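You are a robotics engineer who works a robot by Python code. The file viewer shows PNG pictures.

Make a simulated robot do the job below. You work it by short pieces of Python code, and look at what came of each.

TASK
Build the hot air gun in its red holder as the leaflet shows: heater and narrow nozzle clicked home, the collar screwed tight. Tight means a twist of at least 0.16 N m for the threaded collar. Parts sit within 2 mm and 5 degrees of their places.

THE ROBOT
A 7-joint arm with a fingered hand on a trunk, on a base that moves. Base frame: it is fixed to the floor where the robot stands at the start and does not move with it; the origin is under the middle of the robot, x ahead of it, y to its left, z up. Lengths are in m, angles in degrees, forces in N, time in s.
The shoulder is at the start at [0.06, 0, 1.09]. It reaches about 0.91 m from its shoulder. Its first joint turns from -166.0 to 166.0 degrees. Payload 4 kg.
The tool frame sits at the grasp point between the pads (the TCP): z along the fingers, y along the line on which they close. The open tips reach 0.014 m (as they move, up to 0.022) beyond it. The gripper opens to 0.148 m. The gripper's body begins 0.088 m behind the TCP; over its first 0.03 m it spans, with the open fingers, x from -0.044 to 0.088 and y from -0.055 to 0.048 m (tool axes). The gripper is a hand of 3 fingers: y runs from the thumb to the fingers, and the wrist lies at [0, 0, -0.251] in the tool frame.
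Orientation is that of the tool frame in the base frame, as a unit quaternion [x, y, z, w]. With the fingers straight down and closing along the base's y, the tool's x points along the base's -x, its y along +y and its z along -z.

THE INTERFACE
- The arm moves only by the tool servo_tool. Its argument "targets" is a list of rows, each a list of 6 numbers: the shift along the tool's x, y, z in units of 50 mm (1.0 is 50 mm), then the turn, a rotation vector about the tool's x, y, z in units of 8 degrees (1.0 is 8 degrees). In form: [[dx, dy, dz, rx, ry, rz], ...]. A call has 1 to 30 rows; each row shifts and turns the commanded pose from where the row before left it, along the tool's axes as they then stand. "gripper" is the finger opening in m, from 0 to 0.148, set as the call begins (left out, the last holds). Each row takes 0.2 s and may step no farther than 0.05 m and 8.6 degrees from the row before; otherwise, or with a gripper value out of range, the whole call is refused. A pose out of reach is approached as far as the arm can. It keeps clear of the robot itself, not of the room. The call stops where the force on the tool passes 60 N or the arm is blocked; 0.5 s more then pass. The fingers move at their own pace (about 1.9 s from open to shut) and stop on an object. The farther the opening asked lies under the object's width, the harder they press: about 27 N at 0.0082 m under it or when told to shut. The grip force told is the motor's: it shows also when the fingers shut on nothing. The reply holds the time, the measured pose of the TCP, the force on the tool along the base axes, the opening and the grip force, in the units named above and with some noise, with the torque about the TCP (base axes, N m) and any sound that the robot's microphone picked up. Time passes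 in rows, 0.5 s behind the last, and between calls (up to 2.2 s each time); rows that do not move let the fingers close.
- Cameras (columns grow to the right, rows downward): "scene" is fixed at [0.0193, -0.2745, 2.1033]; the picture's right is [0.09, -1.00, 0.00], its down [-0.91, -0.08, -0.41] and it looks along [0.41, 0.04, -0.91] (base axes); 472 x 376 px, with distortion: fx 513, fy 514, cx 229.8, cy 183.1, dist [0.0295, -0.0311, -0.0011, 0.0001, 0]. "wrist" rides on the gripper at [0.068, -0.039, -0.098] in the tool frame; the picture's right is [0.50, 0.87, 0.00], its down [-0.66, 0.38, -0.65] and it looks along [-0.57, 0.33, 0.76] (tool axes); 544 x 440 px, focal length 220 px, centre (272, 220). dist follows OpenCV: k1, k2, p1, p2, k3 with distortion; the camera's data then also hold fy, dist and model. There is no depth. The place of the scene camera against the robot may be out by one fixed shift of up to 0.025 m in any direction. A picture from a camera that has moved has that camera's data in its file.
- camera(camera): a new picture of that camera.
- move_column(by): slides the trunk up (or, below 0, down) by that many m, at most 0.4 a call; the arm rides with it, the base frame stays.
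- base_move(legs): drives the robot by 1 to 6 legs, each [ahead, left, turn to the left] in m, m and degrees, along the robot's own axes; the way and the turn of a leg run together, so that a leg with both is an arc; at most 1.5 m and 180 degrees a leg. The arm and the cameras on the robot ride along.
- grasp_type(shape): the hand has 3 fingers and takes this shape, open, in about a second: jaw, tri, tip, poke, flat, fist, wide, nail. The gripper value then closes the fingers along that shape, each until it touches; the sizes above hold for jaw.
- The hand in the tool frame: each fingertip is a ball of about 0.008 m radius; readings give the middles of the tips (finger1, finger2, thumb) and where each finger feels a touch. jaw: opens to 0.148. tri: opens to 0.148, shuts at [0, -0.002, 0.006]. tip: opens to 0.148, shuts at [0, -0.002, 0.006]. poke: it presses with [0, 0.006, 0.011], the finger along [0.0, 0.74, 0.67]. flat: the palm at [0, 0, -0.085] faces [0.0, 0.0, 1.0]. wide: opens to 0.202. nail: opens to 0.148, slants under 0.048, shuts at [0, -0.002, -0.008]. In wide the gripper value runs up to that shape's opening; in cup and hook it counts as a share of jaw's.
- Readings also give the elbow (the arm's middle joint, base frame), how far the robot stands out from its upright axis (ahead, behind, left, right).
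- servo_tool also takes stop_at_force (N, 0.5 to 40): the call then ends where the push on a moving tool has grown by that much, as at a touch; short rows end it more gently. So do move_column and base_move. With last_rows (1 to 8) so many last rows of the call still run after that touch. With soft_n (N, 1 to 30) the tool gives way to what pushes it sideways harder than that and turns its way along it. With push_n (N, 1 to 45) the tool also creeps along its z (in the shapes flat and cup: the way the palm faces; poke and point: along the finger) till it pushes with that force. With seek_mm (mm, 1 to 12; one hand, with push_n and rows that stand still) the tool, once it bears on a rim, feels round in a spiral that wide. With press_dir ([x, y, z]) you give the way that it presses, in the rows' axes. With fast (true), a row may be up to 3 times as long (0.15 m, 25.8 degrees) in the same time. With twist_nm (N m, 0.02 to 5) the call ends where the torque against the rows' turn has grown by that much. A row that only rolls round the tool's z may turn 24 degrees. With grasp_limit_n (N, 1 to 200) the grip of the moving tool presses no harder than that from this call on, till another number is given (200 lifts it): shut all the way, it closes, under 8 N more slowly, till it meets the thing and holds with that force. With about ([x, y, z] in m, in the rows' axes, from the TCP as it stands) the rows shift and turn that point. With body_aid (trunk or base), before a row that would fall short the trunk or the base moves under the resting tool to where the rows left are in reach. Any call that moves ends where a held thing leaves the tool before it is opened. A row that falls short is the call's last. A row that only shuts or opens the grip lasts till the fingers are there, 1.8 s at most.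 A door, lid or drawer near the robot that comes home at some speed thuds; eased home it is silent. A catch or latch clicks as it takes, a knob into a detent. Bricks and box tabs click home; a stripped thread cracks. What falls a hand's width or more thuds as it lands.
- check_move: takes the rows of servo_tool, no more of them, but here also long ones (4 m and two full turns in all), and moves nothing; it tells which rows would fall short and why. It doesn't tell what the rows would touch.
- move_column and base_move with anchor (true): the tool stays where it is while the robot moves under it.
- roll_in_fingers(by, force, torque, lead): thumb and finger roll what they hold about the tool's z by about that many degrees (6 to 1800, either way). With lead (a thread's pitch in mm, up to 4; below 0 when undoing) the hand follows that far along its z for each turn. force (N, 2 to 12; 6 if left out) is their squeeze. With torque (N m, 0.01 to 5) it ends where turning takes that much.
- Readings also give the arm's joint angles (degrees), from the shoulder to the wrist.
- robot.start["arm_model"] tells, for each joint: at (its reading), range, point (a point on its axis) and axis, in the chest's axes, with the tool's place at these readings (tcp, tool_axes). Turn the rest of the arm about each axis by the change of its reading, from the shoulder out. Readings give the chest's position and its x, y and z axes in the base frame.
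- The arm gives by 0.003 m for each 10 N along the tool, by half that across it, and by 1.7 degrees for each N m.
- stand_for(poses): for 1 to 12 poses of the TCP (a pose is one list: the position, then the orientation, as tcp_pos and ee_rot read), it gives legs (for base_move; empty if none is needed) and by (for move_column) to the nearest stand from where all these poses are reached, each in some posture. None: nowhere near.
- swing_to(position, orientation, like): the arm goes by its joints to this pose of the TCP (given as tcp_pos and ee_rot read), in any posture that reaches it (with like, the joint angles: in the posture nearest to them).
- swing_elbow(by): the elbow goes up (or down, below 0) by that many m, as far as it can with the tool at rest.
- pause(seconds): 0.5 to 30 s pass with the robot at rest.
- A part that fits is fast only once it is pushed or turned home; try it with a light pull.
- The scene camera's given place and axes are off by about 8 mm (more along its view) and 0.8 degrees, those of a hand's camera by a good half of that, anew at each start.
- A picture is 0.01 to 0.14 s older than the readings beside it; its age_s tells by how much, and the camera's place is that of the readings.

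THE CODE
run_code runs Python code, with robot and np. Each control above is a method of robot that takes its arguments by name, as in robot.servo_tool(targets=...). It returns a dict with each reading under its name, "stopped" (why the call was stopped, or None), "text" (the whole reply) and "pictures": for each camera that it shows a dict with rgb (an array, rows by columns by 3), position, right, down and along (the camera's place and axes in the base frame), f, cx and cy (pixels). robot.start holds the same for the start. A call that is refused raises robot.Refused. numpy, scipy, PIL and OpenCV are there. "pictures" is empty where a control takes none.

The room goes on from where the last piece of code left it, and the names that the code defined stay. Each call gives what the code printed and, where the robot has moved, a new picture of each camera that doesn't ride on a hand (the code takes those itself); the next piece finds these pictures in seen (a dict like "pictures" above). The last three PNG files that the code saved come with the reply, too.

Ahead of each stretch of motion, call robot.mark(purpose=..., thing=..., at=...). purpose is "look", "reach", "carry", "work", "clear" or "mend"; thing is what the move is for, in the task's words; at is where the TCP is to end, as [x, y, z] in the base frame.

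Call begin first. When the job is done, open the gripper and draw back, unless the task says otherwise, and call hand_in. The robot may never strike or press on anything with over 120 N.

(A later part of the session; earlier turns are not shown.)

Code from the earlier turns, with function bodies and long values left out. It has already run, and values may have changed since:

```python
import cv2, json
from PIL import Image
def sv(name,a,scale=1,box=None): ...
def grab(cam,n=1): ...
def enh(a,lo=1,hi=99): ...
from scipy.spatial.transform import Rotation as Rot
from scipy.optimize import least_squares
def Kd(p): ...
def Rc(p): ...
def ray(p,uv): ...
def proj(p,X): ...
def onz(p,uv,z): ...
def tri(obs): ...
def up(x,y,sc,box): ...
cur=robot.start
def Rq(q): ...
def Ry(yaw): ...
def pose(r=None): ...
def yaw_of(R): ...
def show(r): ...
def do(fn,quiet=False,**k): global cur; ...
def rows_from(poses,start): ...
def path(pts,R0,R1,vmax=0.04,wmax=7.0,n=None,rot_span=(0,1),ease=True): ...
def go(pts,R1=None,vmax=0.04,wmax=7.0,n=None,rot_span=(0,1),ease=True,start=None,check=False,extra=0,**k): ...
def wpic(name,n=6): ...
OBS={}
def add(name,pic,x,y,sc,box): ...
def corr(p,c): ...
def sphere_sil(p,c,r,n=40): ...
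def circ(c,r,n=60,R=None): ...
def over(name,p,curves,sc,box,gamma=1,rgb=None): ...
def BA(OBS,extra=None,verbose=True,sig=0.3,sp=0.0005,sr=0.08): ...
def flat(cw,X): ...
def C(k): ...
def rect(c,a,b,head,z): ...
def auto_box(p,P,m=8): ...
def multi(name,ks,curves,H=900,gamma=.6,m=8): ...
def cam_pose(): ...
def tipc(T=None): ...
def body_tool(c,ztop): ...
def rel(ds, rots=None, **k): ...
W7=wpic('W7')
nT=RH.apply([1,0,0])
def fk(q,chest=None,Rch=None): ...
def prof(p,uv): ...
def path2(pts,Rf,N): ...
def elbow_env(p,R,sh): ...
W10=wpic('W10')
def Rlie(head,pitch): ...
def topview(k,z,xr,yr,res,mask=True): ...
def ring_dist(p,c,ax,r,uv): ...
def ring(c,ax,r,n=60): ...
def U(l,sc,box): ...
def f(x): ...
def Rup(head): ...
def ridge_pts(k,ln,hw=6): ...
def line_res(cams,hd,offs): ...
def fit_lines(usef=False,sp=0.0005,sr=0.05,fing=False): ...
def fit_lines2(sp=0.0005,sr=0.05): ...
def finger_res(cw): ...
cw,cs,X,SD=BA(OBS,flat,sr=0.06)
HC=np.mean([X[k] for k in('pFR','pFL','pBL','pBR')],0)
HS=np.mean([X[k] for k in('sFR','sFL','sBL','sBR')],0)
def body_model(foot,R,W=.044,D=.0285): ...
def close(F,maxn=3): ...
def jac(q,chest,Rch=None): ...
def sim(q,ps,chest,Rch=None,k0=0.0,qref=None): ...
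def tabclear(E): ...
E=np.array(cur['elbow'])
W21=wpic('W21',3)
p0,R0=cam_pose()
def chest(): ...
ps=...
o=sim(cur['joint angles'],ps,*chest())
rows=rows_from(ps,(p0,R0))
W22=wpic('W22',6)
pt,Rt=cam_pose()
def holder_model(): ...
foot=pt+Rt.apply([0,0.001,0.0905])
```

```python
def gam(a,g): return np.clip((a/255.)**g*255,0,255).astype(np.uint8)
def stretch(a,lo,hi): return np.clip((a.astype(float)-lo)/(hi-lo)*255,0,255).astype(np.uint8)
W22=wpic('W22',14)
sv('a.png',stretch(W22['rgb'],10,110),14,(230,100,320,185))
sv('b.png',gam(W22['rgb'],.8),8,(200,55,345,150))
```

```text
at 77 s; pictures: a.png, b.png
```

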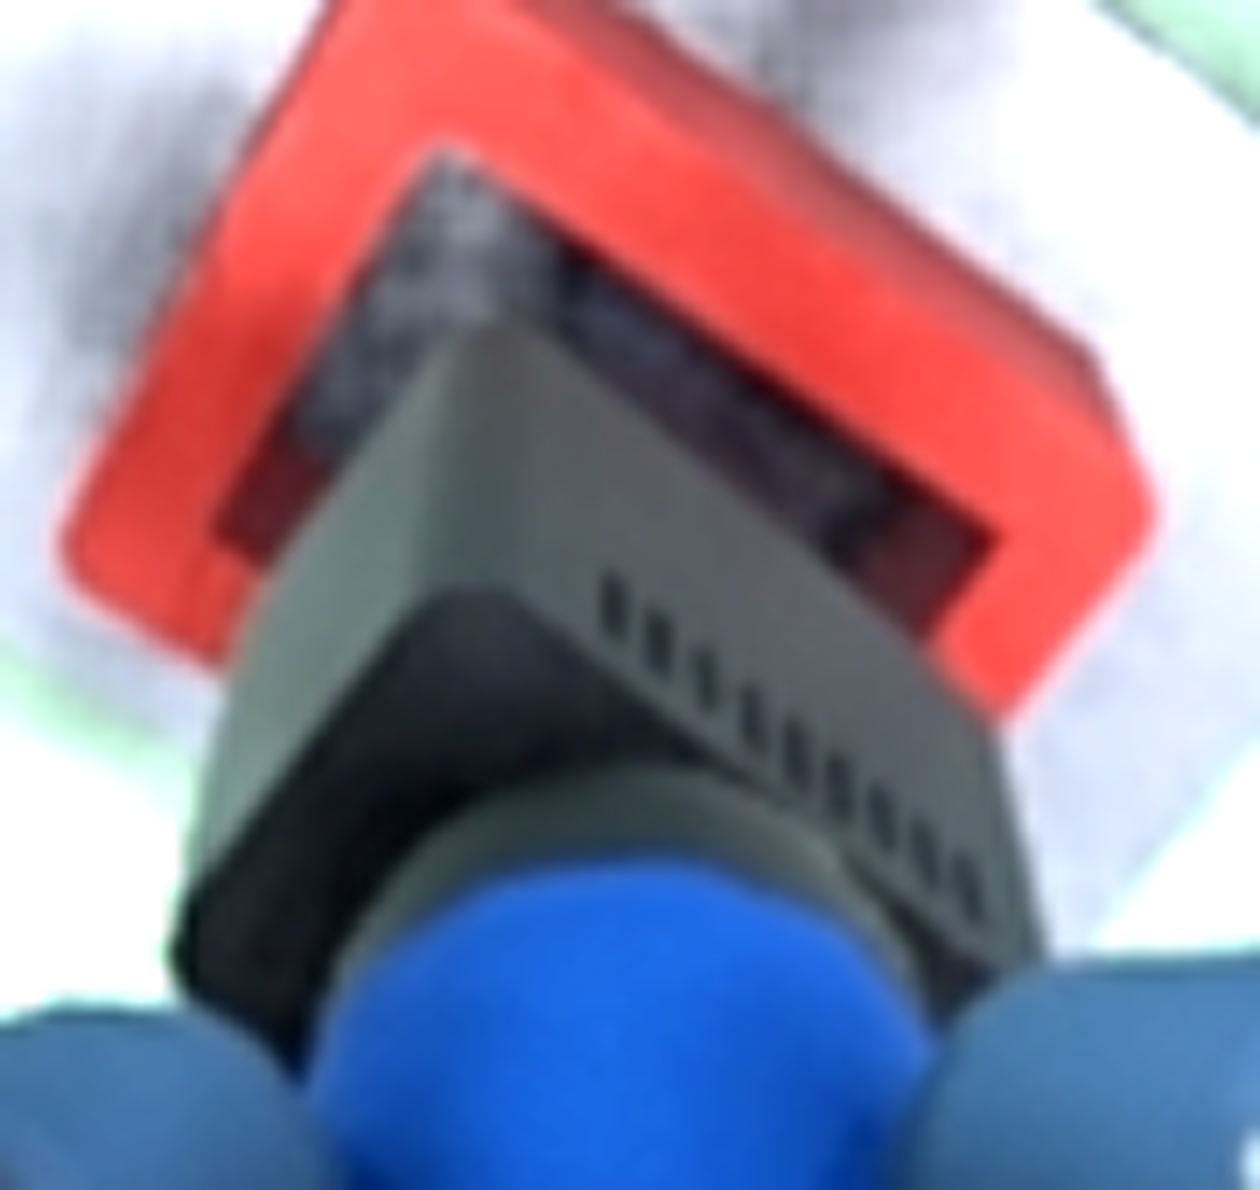

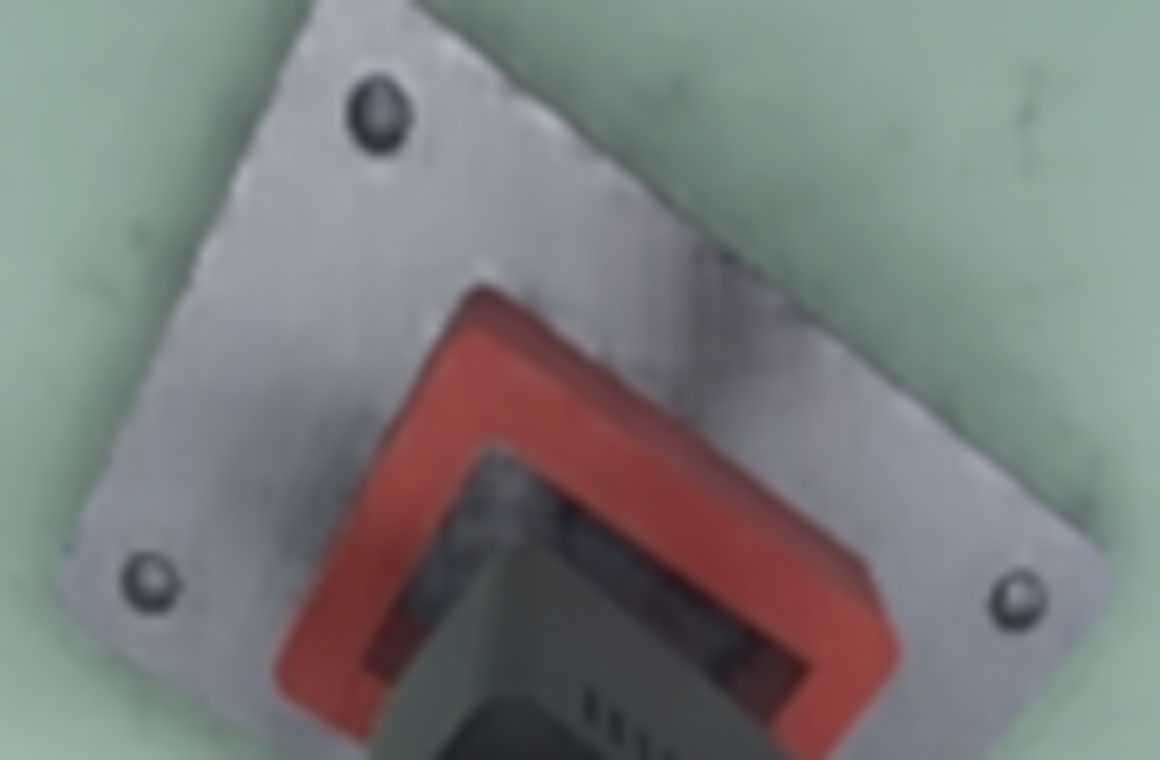

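```python
RH=Rup(7.14); nT=RH.apply([1,0,0]); tT=RH.apply([0,1,0])
def pnp(k,pts,sp=0.001,sr=0.06):
    p0=C(k); P=np.array([X[n] for n in pts]); uv=np.array(list(pts.values()))
    s=least_squares(lambda c:np.r_[(proj(corr(p0,c),P)-uv).ravel()/.25,c[:3]/sp,c[3:]/np.radians(sr)],np.zeros(6),x_scale=1e-3)
    q=corr(p0,s.x); print('pnp shift mm',(q['position']-p0['position'])*1e3,'res',np.round(s.fun[:-6]*.25,2)); return q
def H(P): return RH.inv().apply(np.array(P)-[HC[0],HC[1],0])*1e3
B8=(200,55); B14=(230,100)
p=pnp('W22',{'sFR':up(379,115,8,B8),'sFL':up(1018,601,8,B8),'sBR':up(151,583,8,B8),'pFR':up(444,135,14,B14),'pFL':up(1001,539,14,B14),'pBR':up(211,532,14,B14)})
zf=pt[2]-0.0915
for nm,pts,z in (('bot front',[(570,352),(925,645)],zf),('bot right',[(425,368),(280,560)],zf),('top front',[(540,615),(700,740),(980,975)],zf+.042),('top right',[(410,622),(225,860)],zf+.042),('top back',[(215,1010)],zf+.042)):
    Q=H([onz(p,up(x,y,14,B14),z) for x,y in pts]); d=Q[-1]-Q[0]; print(nm,Q[:,:2].ravel(),np.degrees(np.arctan2(d[1],d[0])))
print('hole',H(onz(p,up(625,1272,6,(170,60)),zf+.136)),'tcp',H(pt+p['position']-C('W22')['position']))
```

```text
pnp shift mm [0.5713 0.4911 1.3823] res [-0.04 -0.16 -0.03 -0.   -0.14 -0.1  -0.32  0.33  0.3  -0.21  0.24  0.2 ]
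bot front [-13.1703 -11.8184 -10.6222  17.5025] 85.03317773689022
bot right [ -7.4613 -18.7534   7.7317 -20.3427] -5.971899631034513
top front [-12.1202 -12.721  -11.1791  -2.1433  -8.6316  18.4232] 83.60864061379131
top right [ -8.1591 -18.0659   8.3938 -19.6465] -5.45450419520616
top back [ 16.491  -15.7836] 0.0
hole [  5.194    2.8528 992.256 ] tcp [  3.4865   0.7599 949.1383]
at 77 s; pictures: none, as the robot has not moved
```

```python
d=RH.apply([-0.0026,-0.0021,-0.015]); S=[0.25,0.6,0.87,1]
rel([d*s for s in S],[[0.3*s,-0.2*s,5.6*s] for s in S])
W23=wpic('W23',14); pt,Rt=cam_pose()
sv('a.png',stretch(W23['rgb'],10,110),14,(230,100,320,185))
sv('b.png',gam(W23['rgb'],.8),8,(195,55,355,165))
```

```text
stopped: None
clock: 78.3 | tcp_pos: [0.4489, -0.1972, 0.9337] | ee_rot: [-0.143, 0.99, 0.001, 0.002] | wrist_force: [-0.1, -0.1, -1.6] | moment: [0.01, 0.01, 0.02] | opening: 0.03 | finger_force: 9.9 | fingertips: [[0.0198, 0.0116, 0.005], [-0.0201, 0.0113, 0.0054], [0.0001, -0.0212, 0.0065]] | touch: [[0.0157, 0.0092, 0.0045], [-0.0164, 0.0086, 0.0053], [0.0004, -0.0148, 0.005]] | joint angles: [-11.9, 27.0, 26.1, 108.6, -15.8, 47.6, -53.9] | joints allow a turn about the tool's z of: [290.0, -150.0] | robot x, y, heading: [0.0566, -0.4804, 6.1]
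rotvec vs down [ 0.115  -0.2299 16.4384]
cam tcp [ 0.4481 -0.1968  0.933 ] [ 0.0648 -0.2207 16.4085] moved mm [ -4.2221  -0.9866 -14.7615]
at 78 s; pictures: scene, a.png, b.png
```

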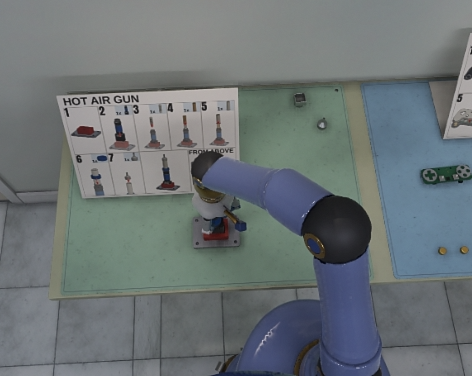

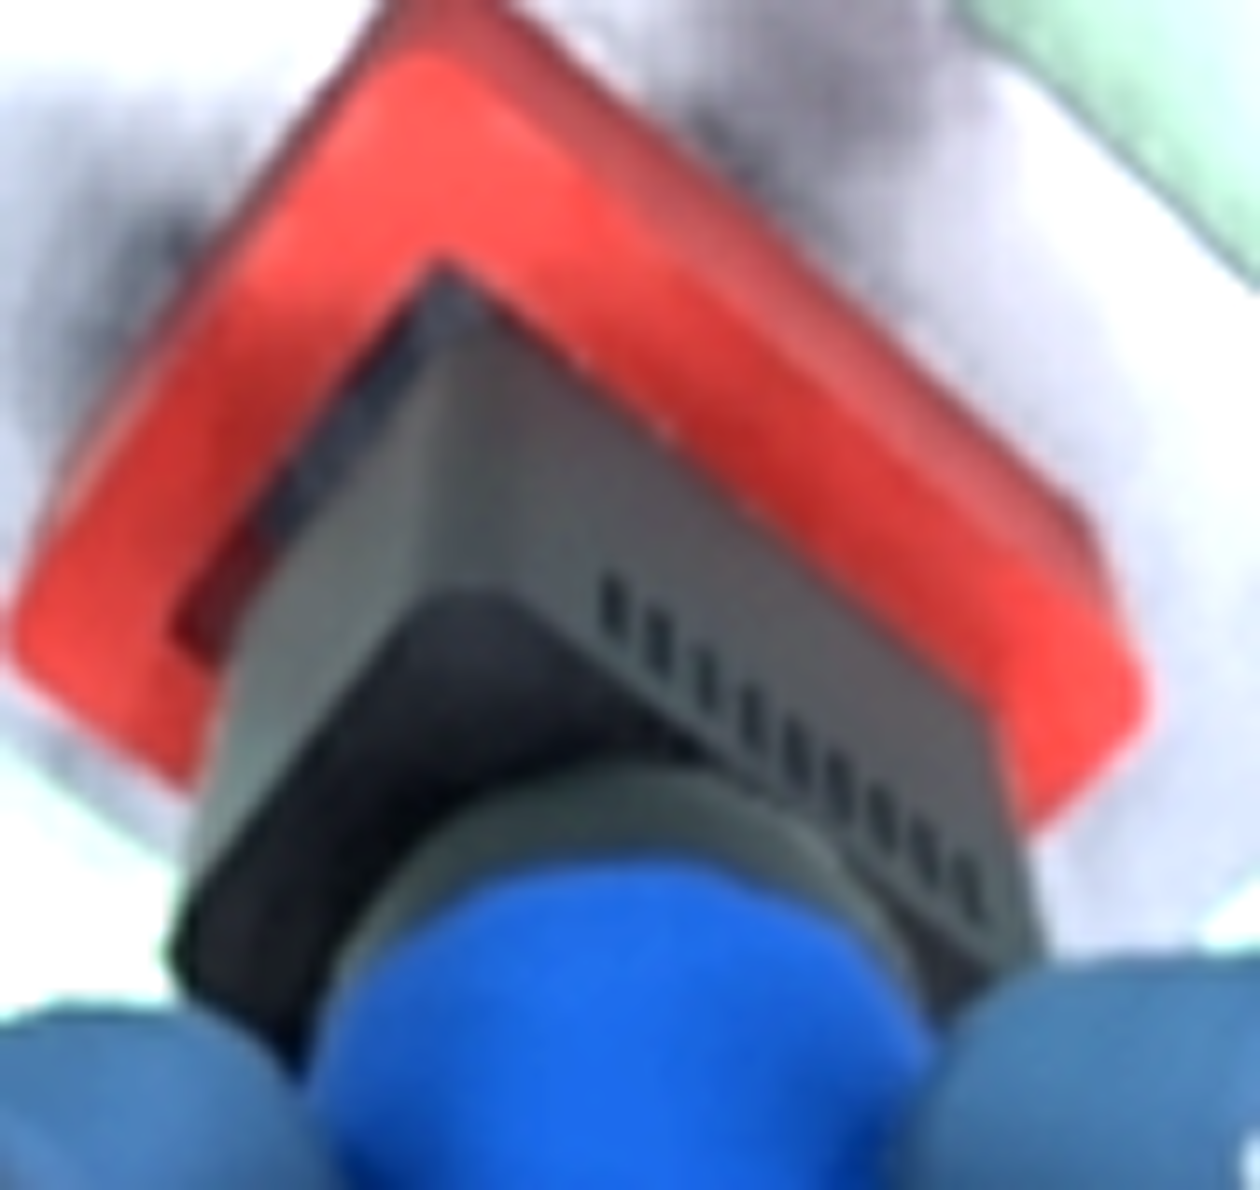

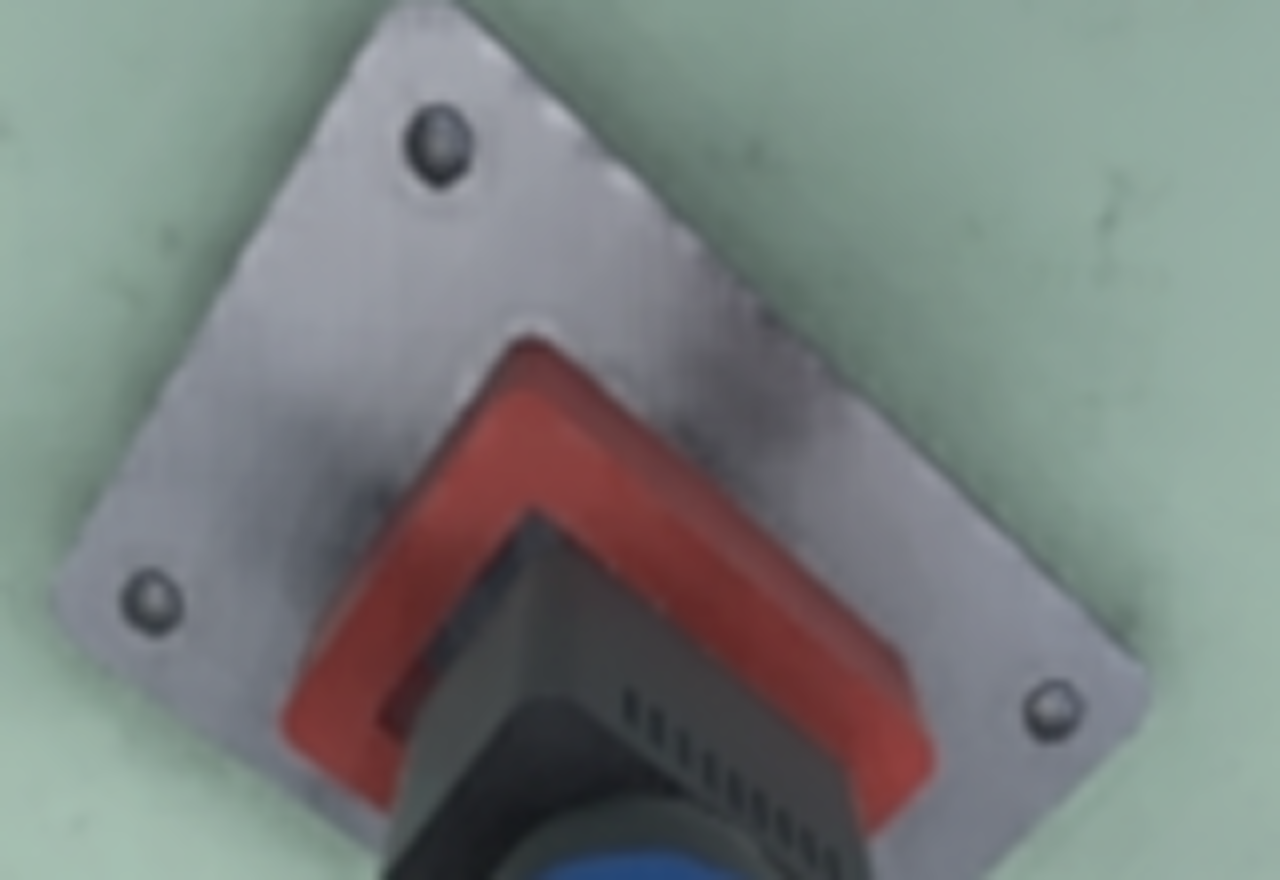

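```python
B8=(195,55)
p=pnp('W23',{'sFR':up(439,145,8,B8),'sFL':up(1054,711,8,B8),'sBR':up(152,602,8,B8),'pFR':up(441,250,14,B14),'pBR':up(163,630,14,B14)})
ptc=pt+p['position']-C('W23')['position']; zf=ptc[2]-0.0915; print(zf)
for nm,pts,z in (('bot front',[(570,352),(925,645)],zf),('bot right',[(425,368),(280,560)],zf),('top front',[(540,615),(700,740),(980,975)],zf+.042),('top right',[(410,622),(225,860)],zf+.042),('top back',[(215,1010)],zf+.042),('bot corner',[(997,720)],zf),('pocket right',[(330,400),(200,580)],HC[2])):
    Q=H([onz(p,up(x,y,14,B14),z) for x,y in pts]); d=Q[-1]-Q[0]; print(nm,Q[:,:2].ravel(),np.degrees(np.arctan2(d[1],d[0])))
print('hole',H(onz(p,up(625,1272,6,(170,60)),zf+.136)),'tcp',H(ptc))
```

```text
pnp shift mm [ 0.2221 -0.0572  0.3176] res [-0.08 -0.22 -0.17 -0.06 -0.09 -0.07  0.06  0.19  0.23  0.16]
0.8418121296118161
bot front [-16.2171 -14.0992 -16.5278  15.1516] 90.60862104852708
bot right [ -9.9011 -20.3834   5.2922 -20.4461] -0.23654859192590202
top front [-15.5346 -15.24   -15.6201  -4.7115 -15.0767  15.8591] 89.15633089265937
top right [-11.1107 -20.1158   5.4036 -20.0291] 0.30074422255682315
top back [ 13.0521 -15.4093] 0.0
bot corner [-15.8306  22.281 ] 0.0
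pocket right [ -3.6951 -23.3042  10.8133 -23.197 ] 0.42344060609660106
hole [ -1.5402   0.5243 977.8121] tcp [ -1.2401  -0.1949 933.3121]
at 78 s; pictures: none, as the robot has not moved
```

```python
p5=C('W5')
for z in (0.885,0.8877,0.890):
    Q=H([onz(p5,up(x,y,14,(232,110)),z) for x,y in [(121,680),(988,680),(550,591)]]); print(z,Q[1,1]-Q[0,1],Q[2,0])
p10=C('W10')
sv('a.png',gam(W10['rgb'],.6),12,(205,150,290,230))
```

```text
0.885 46.47063508512075 -5.081986847205736
0.8877 45.664703493727515 -6.235334581092297
0.89 44.97816917513328 -7.217815984032644
at 78 s; pictures: a.png
```

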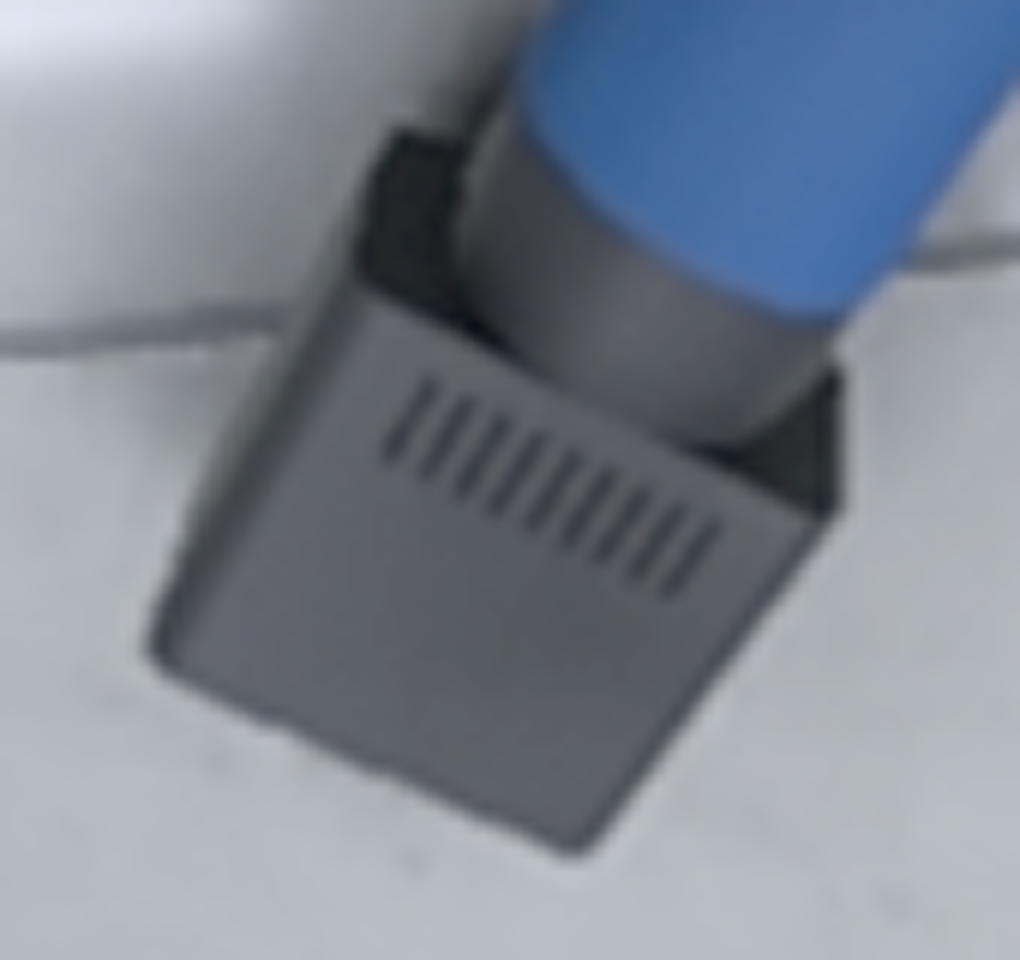

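```python
for xy in ((612,608),(793,757),(972,893)):
    print([H(onz(p,up(*xy,14,B14),zf+h))[:2] for h in (0.031,0.033,0.035)])
print([ (onz(p10,up(*xy,12,(205,150)),0.030)-[0.475,-0.078,0])@[.866,-.5,0] for xy in ((560,490),(380,765),(590,400))])
```

```text
[array([-14.8347,  -9.8877]), array([-15.4289, -10.3893]), array([-16.0231, -10.891 ])]
[array([-14.6932,   3.2862]), array([-15.2891,   2.624 ]), array([-15.885 ,   1.9618])]
[array([-15.056,  16.71 ]), array([-15.6475,  15.8842]), array([-16.2389,  15.0584])]
[np.float64(0.03452578772893574), np.float64(0.0009014223863891274), np.float64(0.043222348344048186)]
at 78 s; pictures: none, as the robot has not moved
```

```python
d=RH.apply([0.0014,-0.0022,0])
ds=[d,d]+[d+[0,0,-z] for z in (0.001,0.002,0.003,0.004,0.005,0.006,0.008,0.011,0.015,0.019,0.023,0.027,0.030,0.032,0.034,0.036)]
rel(ds,stop_at_force=3)
W24=wpic('W24',8); pt,Rt=cam_pose()
sv('a.png',stretch(W24['rgb'],10,110),12,(225,100,325,195))
```

```text
stopped: stopped in row 18: the force on the tool changed by as much as was asked; the commanded pose now lies on the row's line, as far along as the tool got
clock: 82.4 | tcp_pos: [0.4509, -0.1982, 0.902] | ee_rot: [-0.143, 0.99, 0.001, 0.002] | wrist_force: [-0.4, -0.2, 0.2] | moment: [-0.05, -0.01, -0.01] | opening: 0.0305 | finger_force: 9.4 | fingertips: [[0.0194, 0.012, 0.0049], [-0.0201, 0.0113, 0.0054], [0.0007, -0.0199, 0.0045]] | touch: [[0.0149, 0.0096, 0.0051], [-0.0161, 0.009, 0.0049], [0.0012, -0.0154, 0.0054]] | joint angles: [-12.9, 30.4, 24.6, 109.7, -17.9, 43.4, -52.5] | joints allow a turn about the tool's z of: [290.0, -150.0] | robot x, y, heading: [0.0566, -0.4804, 6.1] | stopped in row 18: the force on the tool changed by as much as was asked; the commanded pose now lies on the row's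 line, as far along as the tool got
rotvec vs down [ 0.115  -0.2299 16.4384]
cam tcp [ 0.4501 -0.1982  0.902 ] [ 0.0652 -0.1189 16.4983] moved mm [  2.0368  -1.4387 -31.0103]
at 82 s; pictures: scene, a.png
```

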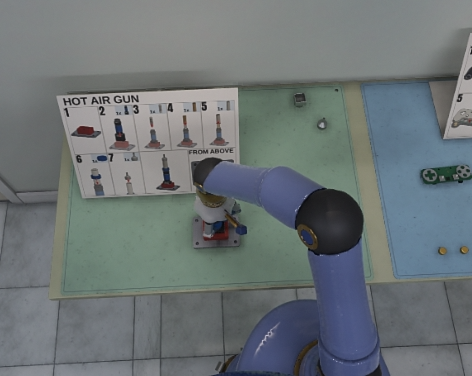

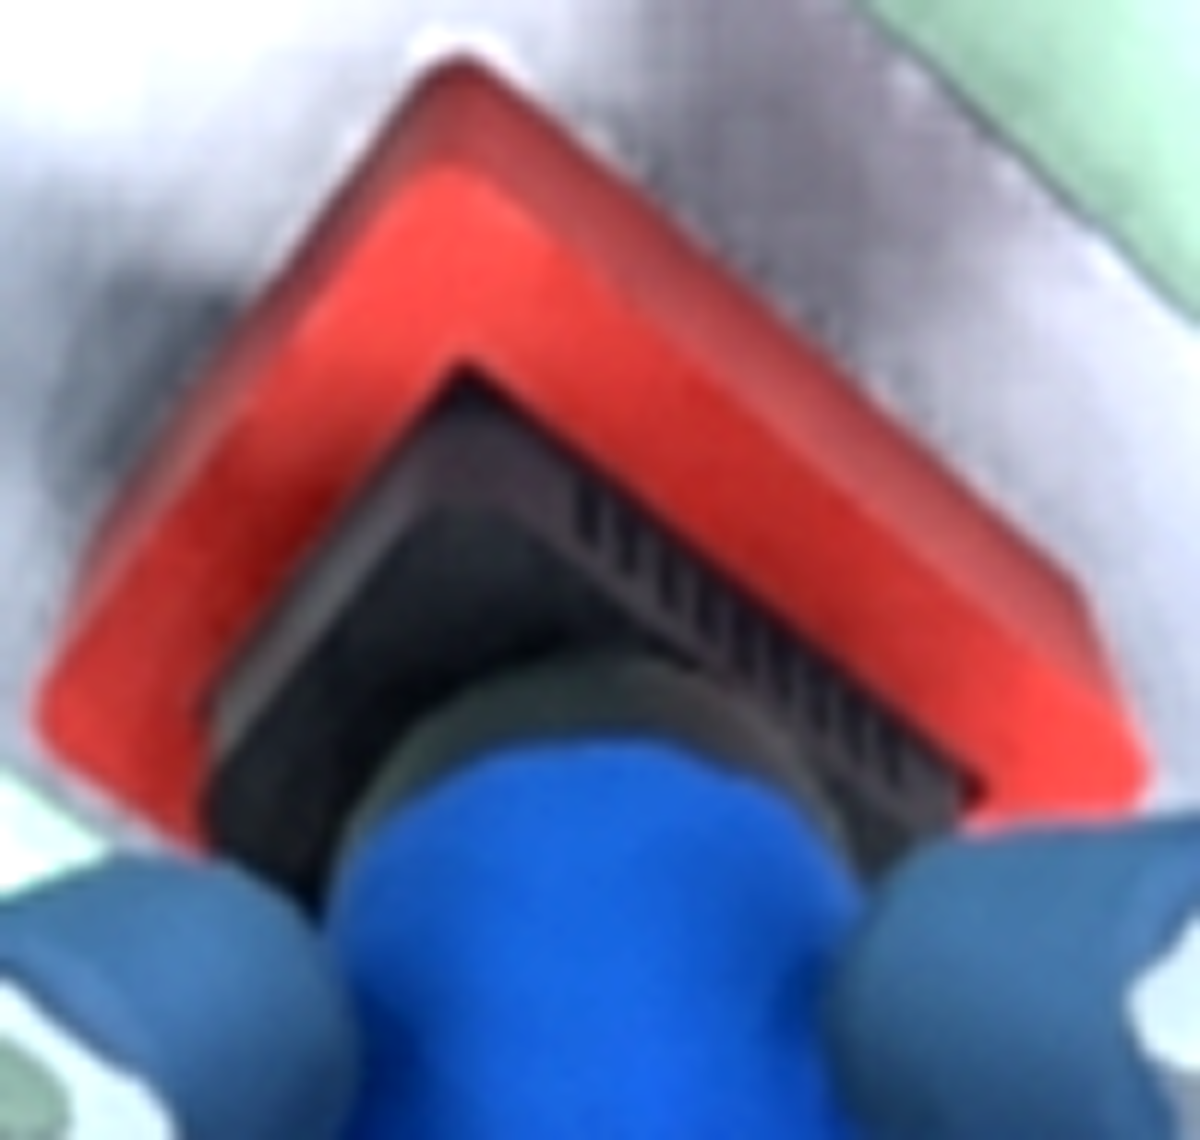

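```python
robot.mark(purpose='clear',thing='hot air gun body',at=[0.45,-0.198,0.985])
do('servo_tool',targets=[[0]*6]*1,gripper=0.07,quiet=True); print(cur['opening'])
W25=wpic('W25',8)
robot.mark(purpose='reach',thing='heater',at=[0.554,-0.355,0.872])
p0,R0=cam_pose()
go([p0+[0,-0.001,0.05],p0+[0.012,-0.02,0.085]],Ry(16),vmax=0.03,start=(p0,R0),gripper=0.11)
W26=wpic('W26',8)
sv('a.png',gam(W25['rgb'],.6),5,(170,60,374,300))
sv('b.png',gam(W26['rgb'],.8),2.5)
```

```text
0.0696
stopped: None
clock: 85.0 | tcp_pos: [0.4625, -0.2203, 0.9851] | ee_rot: [-0.143, 0.99, 0.002, 0.003] | wrist_force: [-0.3, 1.0, 0.0] | moment: [0.02, 0.06, -0.02] | opening: 0.1065 | finger_force: 0.0 | fingertips: [[0.0535, 0.0314, 0.0067], [-0.0545, 0.0304, 0.0066], [0.0001, -0.063, 0.006]] | joint angles: [-6.6, 21.5, 27.7, 106.2, -11.9, 54.8, -60.6] | joints allow a turn about the tool's z of: [250.0, -150.0] | robot x, y, heading: [0.0566, -0.4804, 6.1]
rotvec vs down [ 0.2299 -0.3449 16.4383]
rows 4 err mm [ 0.6615 -0.4221 -1.7078]
at 85 s; pictures: scene, a.png, b.png
```

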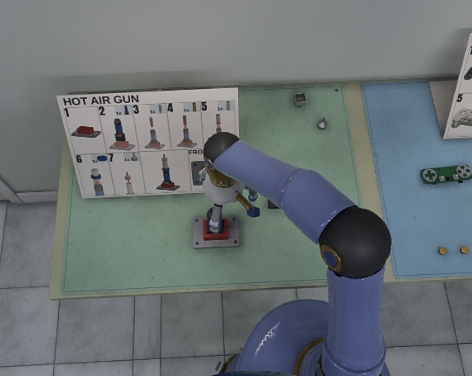

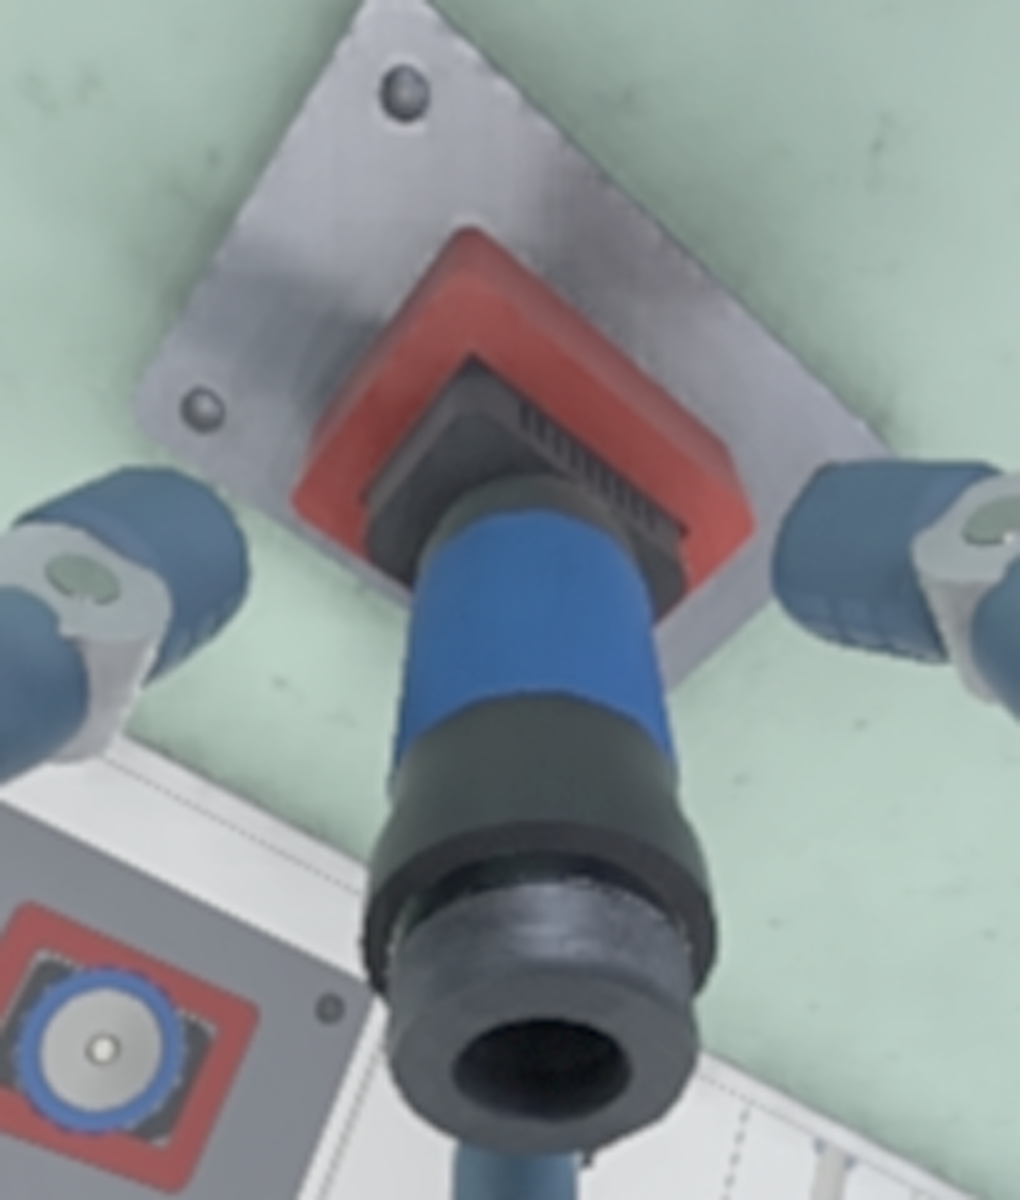

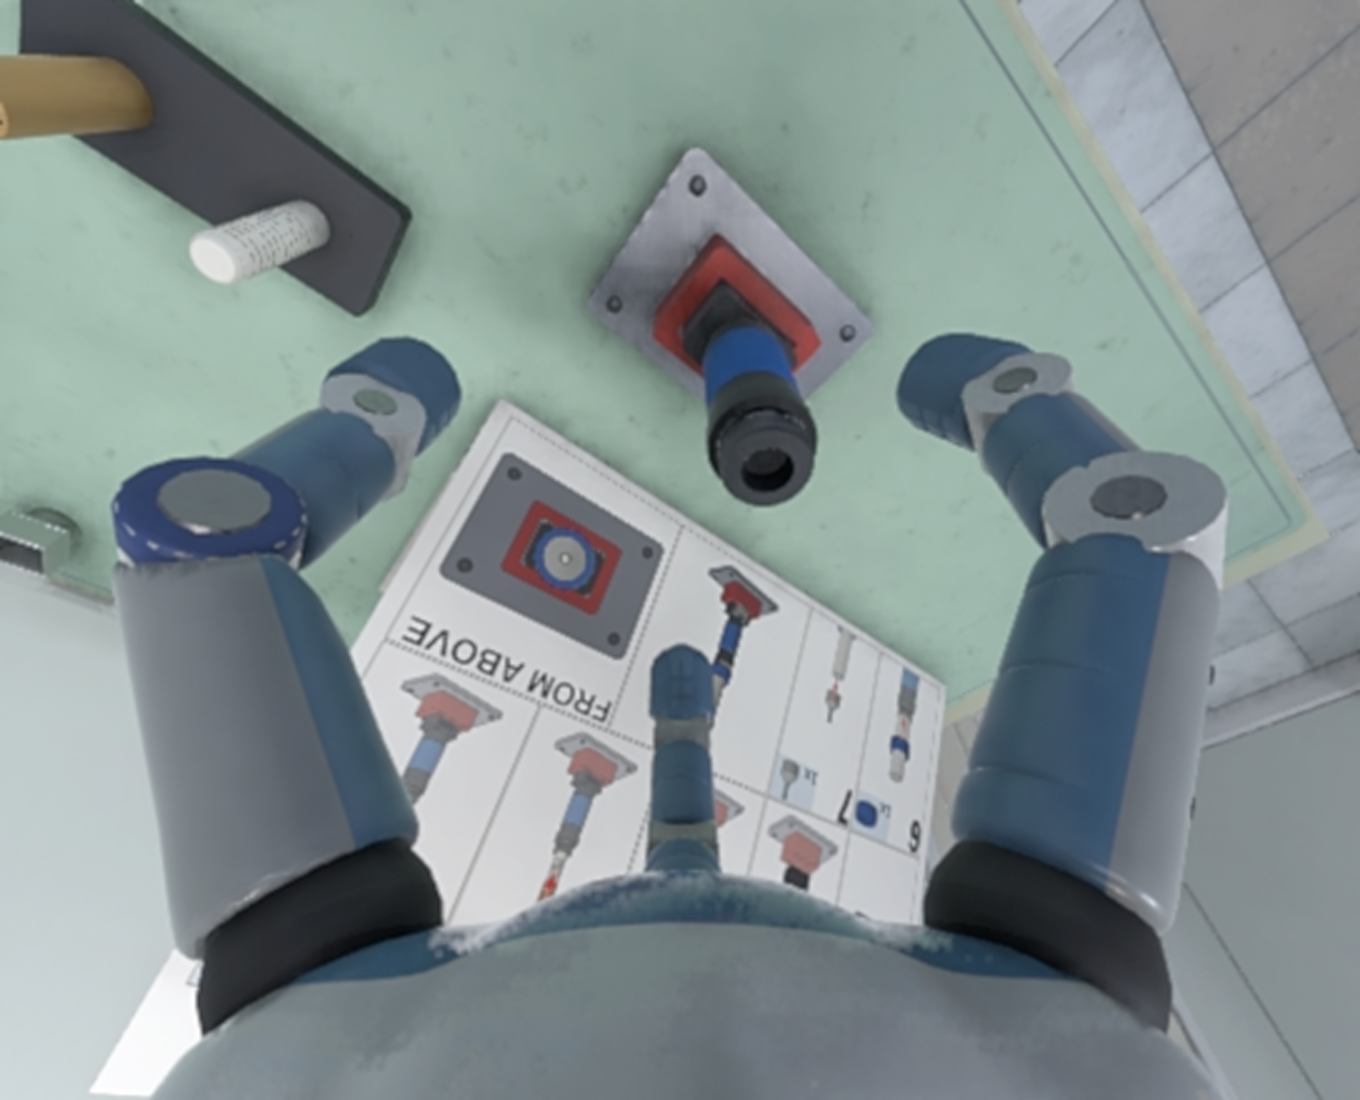

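```python
A=[cv2.resize(W26['rgb'][70:125,65:140],None,fx=9,fy=9,interpolation=cv2.INTER_CUBIC),cv2.resize(W22['rgb'][88:143,5:100][:, :75],None,fx=9,fy=9,interpolation=cv2.INTER_CUBIC),cv2.resize(W7['rgb'][200:255,80:155],None,fx=9,fy=9,interpolation=cv2.INTER_CUBIC)]
Image.fromarray(np.hstack(A)).save('a.png')
sv('b.png',gam(W26['rgb'],.6),8,(230,60,360,210))
```

```text
at 85 s; pictures: b.png
```

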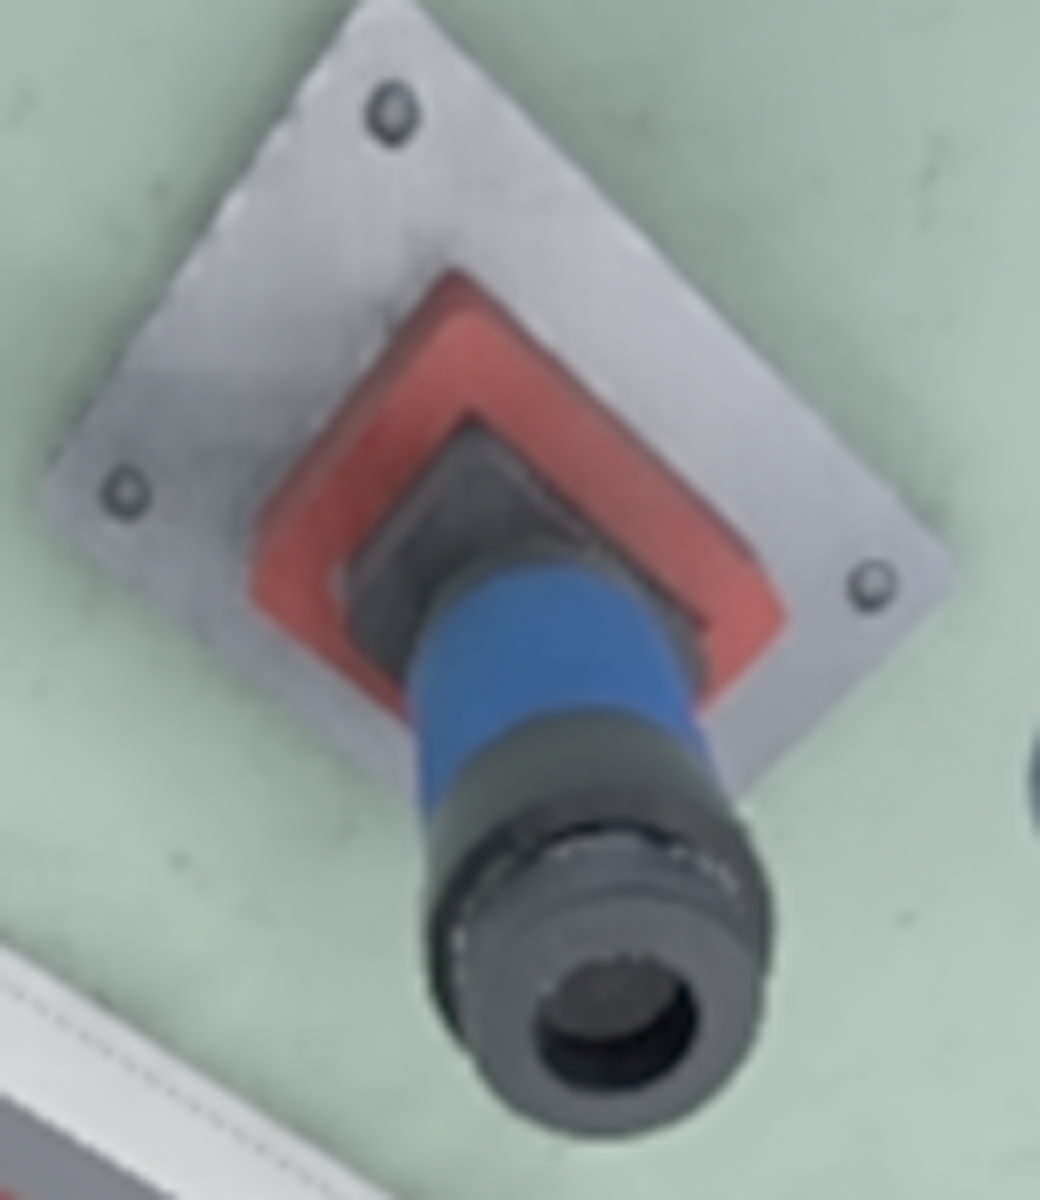

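View /workdir/runs/start0/a.png

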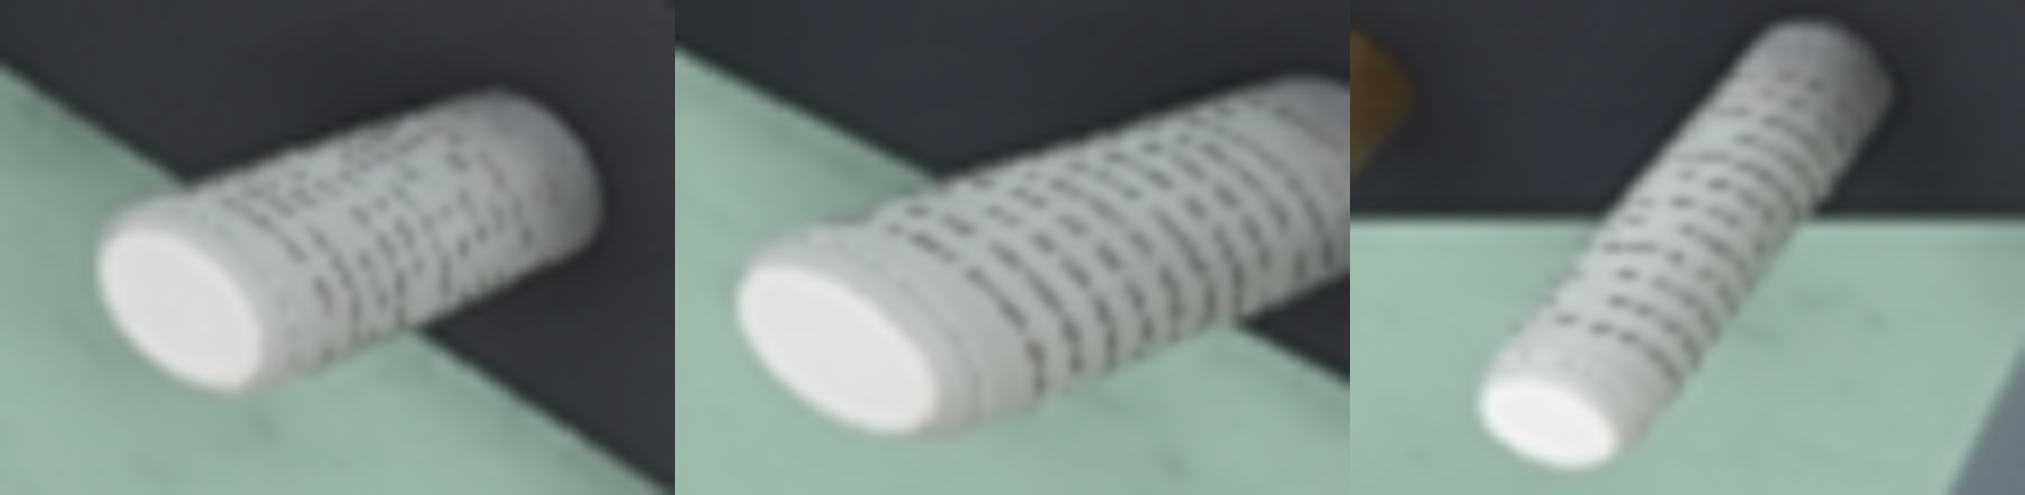

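```python
add('htop','W26',182,304,9,(65,70)); add('htop','W22',838-675,348,9,(5,88)); add('htop','W6',1549-1350,421,9,(80,200)); add('htop','W0',246,372,5,(110,180))
for n,xy in {'sFR':(392,114),'sFL':(873,585),'sBR':(126,493),'pFR':(471,411),'hole':(616,1025)}.items(): add(n,'W26',*xy,8,(230,60))
for n,xy in {'sFR':(405,93),'sBR':(203,409),'pFR':(472,354),'pFL':(689,529),'hole':(541,1069)}.items(): add(n,'W25',*xy,5,(170,60))
for n,xy in {'sFR':(379,115),'sFL':(1018,601),'sBR':(151,583)}.items(): add(n,'W22',*xy,8,(200,55))
for n,xy in {'sFR':(439,145),'sFL':(1054,711),'sBR':(152,602)}.items(): add(n,'W23',*xy,8,(195,55))
cw,cs,X,SD=BA(OBS,flat,sr=0.06,sp=0.0007)
for n in X: print(n,X[n],SD[n]*1e3)
HC=np.mean([X[k] for k in('pFR','pFL','pBL','pBR')],0); HS=np.mean([X[k] for k in('sFR','sFL','sBL','sBR')],0); print(HC,HS)
h=X['htop']
multi('a.png',['W26','W22','W6'],[circ(h,.0065),circ(h-[0,0,.003],.008),circ([h[0],h[1],.815],.008)],H=500,gamma=1)
```

```text
cost 31.05775786653512 cw mm [-0.1207  2.5234 -4.2201] [0.5347 0.4724 0.6415] deg [0.5222 0.04   0.2423] [0.0386 0.0533 0.0726]
cs mm [-3.3297 -1.727  40.0172] deg [-0.8146  0.0413  0.4255]
{'S0': 0.16, 'W0': 0.2, 'W1': 0.2, 'W2': 0.16, 'W22': 0.07, 'W23': 0.06, 'W25': 0.16, 'W26': 0.16, 'W3': 0.02, 'W5': 0.18, 'W6': 0.12}
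S0 [-0. -0.  0.] [-0.  0. -0.]
W0 [-0.06 -0.05 -0.38] [-0.   -0.02 -0.01]
W1 [ 0.19  0.55 -0.56] [-0.03 -0.01 -0.01]
W2 [-0.04 -0.65  0.23] [0.02 0.   0.02]
W22 [-0.06  0.73 -0.26] [-0.02 -0.01  0.01]
W23 [-0.26 -0.21 -0.06] [ 0.01 -0.01  0.  ]
W25 [-0.12  1.09 -0.07] [-0.02 -0.   -0.02]
W26 [ 0.82 -0.32  0.47] [-0.    0.04  0.01]
W3 [-0.69  0.29 -0.1 ] [-0.   -0.01 -0.  ]
W5 [-0.66 -1.16  0.13] [ 0.03 -0.01 -0.01]
W6 [ 0.51 -0.3   0.52] [0.01 0.02 0.01]
sFR [ 0.4248 -0.2492  0.8108] [0.6297 0.617  1.0026]
sFL [ 0.4127 -0.1521  0.8107] [0.6191 0.639  0.9912]
sBR [ 0.4861 -0.2417  0.8108] [0.7255 0.6254 1.0092]
sBL [ 0.474  -0.1447  0.8107] [0.7293 0.6713 1.0117]
btop [ 0.3504 -0.0901  0.9385] [0.7431 0.7714 1.0533]
pFR [ 0.4375 -0.2213  0.8385] [0.6481 0.6093 0.9782]
pFL [ 0.4316 -0.1759  0.8384] [0.6465 0.6283 0.982 ]
pBL [ 0.4615 -0.1718  0.8384] [0.7295 0.6413 0.994 ]
pBR [ 0.4672 -0.2175  0.8384] [0.7541 0.648  0.9959]
htop [ 0.5544 -0.3559  0.8801] [1.1677 0.9046 1.2505]
hole [ 0.4496 -0.1967  0.9474] [0.7847 0.85   1.11  ]
[ 0.4494 -0.1966  0.8384] [ 0.4494 -0.1969  0.8108]
W26 (np.int64(69), np.int64(71), np.int64(141), np.int64(121)) 8
W22 (np.int64(3), np.int64(88), np.int64(98), np.int64(145)) 6
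W6 (np.int64(87), np.int64(193), np.int64(149), np.int64(259)) 7
at 85 s; pictures: a.png
```

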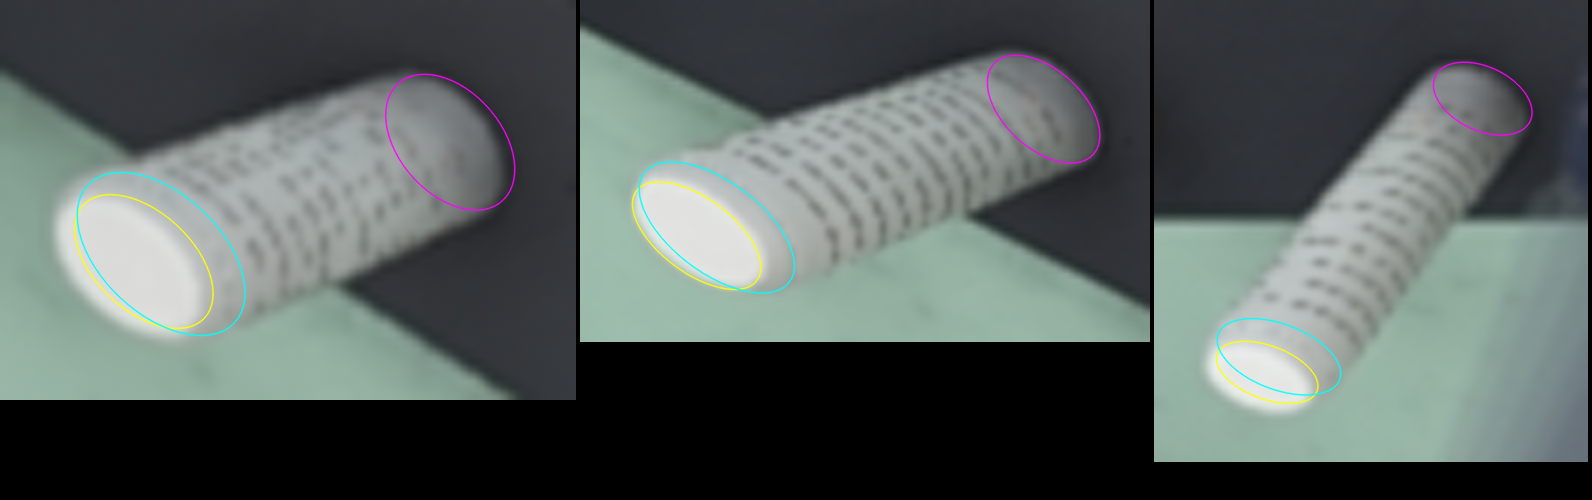

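```python
robot.mark(purpose='reach',thing='heater',at=[0.5544,-0.3559,0.858])
go([[0.52,-0.32,0.975],[0.5544,-0.3559,0.925]],Ry(67),start=cam_pose(),vmax=0.035)
W27=wpic('W27',8); print(cam_pose()[0])
sv('b.png',gam(W27['rgb'],.8),2.5)
```

```text
stopped: None
clock: 87.5 | tcp_pos: [0.5534, -0.3534, 0.9271] | ee_rot: [-0.549, 0.836, 0.002, 0.001] | wrist_force: [-0.3, 0.2, 0.0] | moment: [0.03, 0.01, -0.02] | opening: 0.1068 | finger_force: 0.1 | fingertips: [[0.0535, 0.0314, 0.0067], [-0.0545, 0.0304, 0.0066], [0.0001, -0.063, 0.006]] | joint angles: [15.6, 32.1, 31.5, 103.7, -20.9, 50.0, -124.8] | joints allow a turn about the tool's z of: [360.0, -80.0] | robot x, y, heading: [0.0566, -0.4804, 6.1]
rotvec vs down [ 0.2426 -0.1213 66.5856]
rows 10 err mm [-1.   2.5  2.1]
[ 0.5519 -0.3529  0.9272]
at 87 s; pictures: scene, b.png
```

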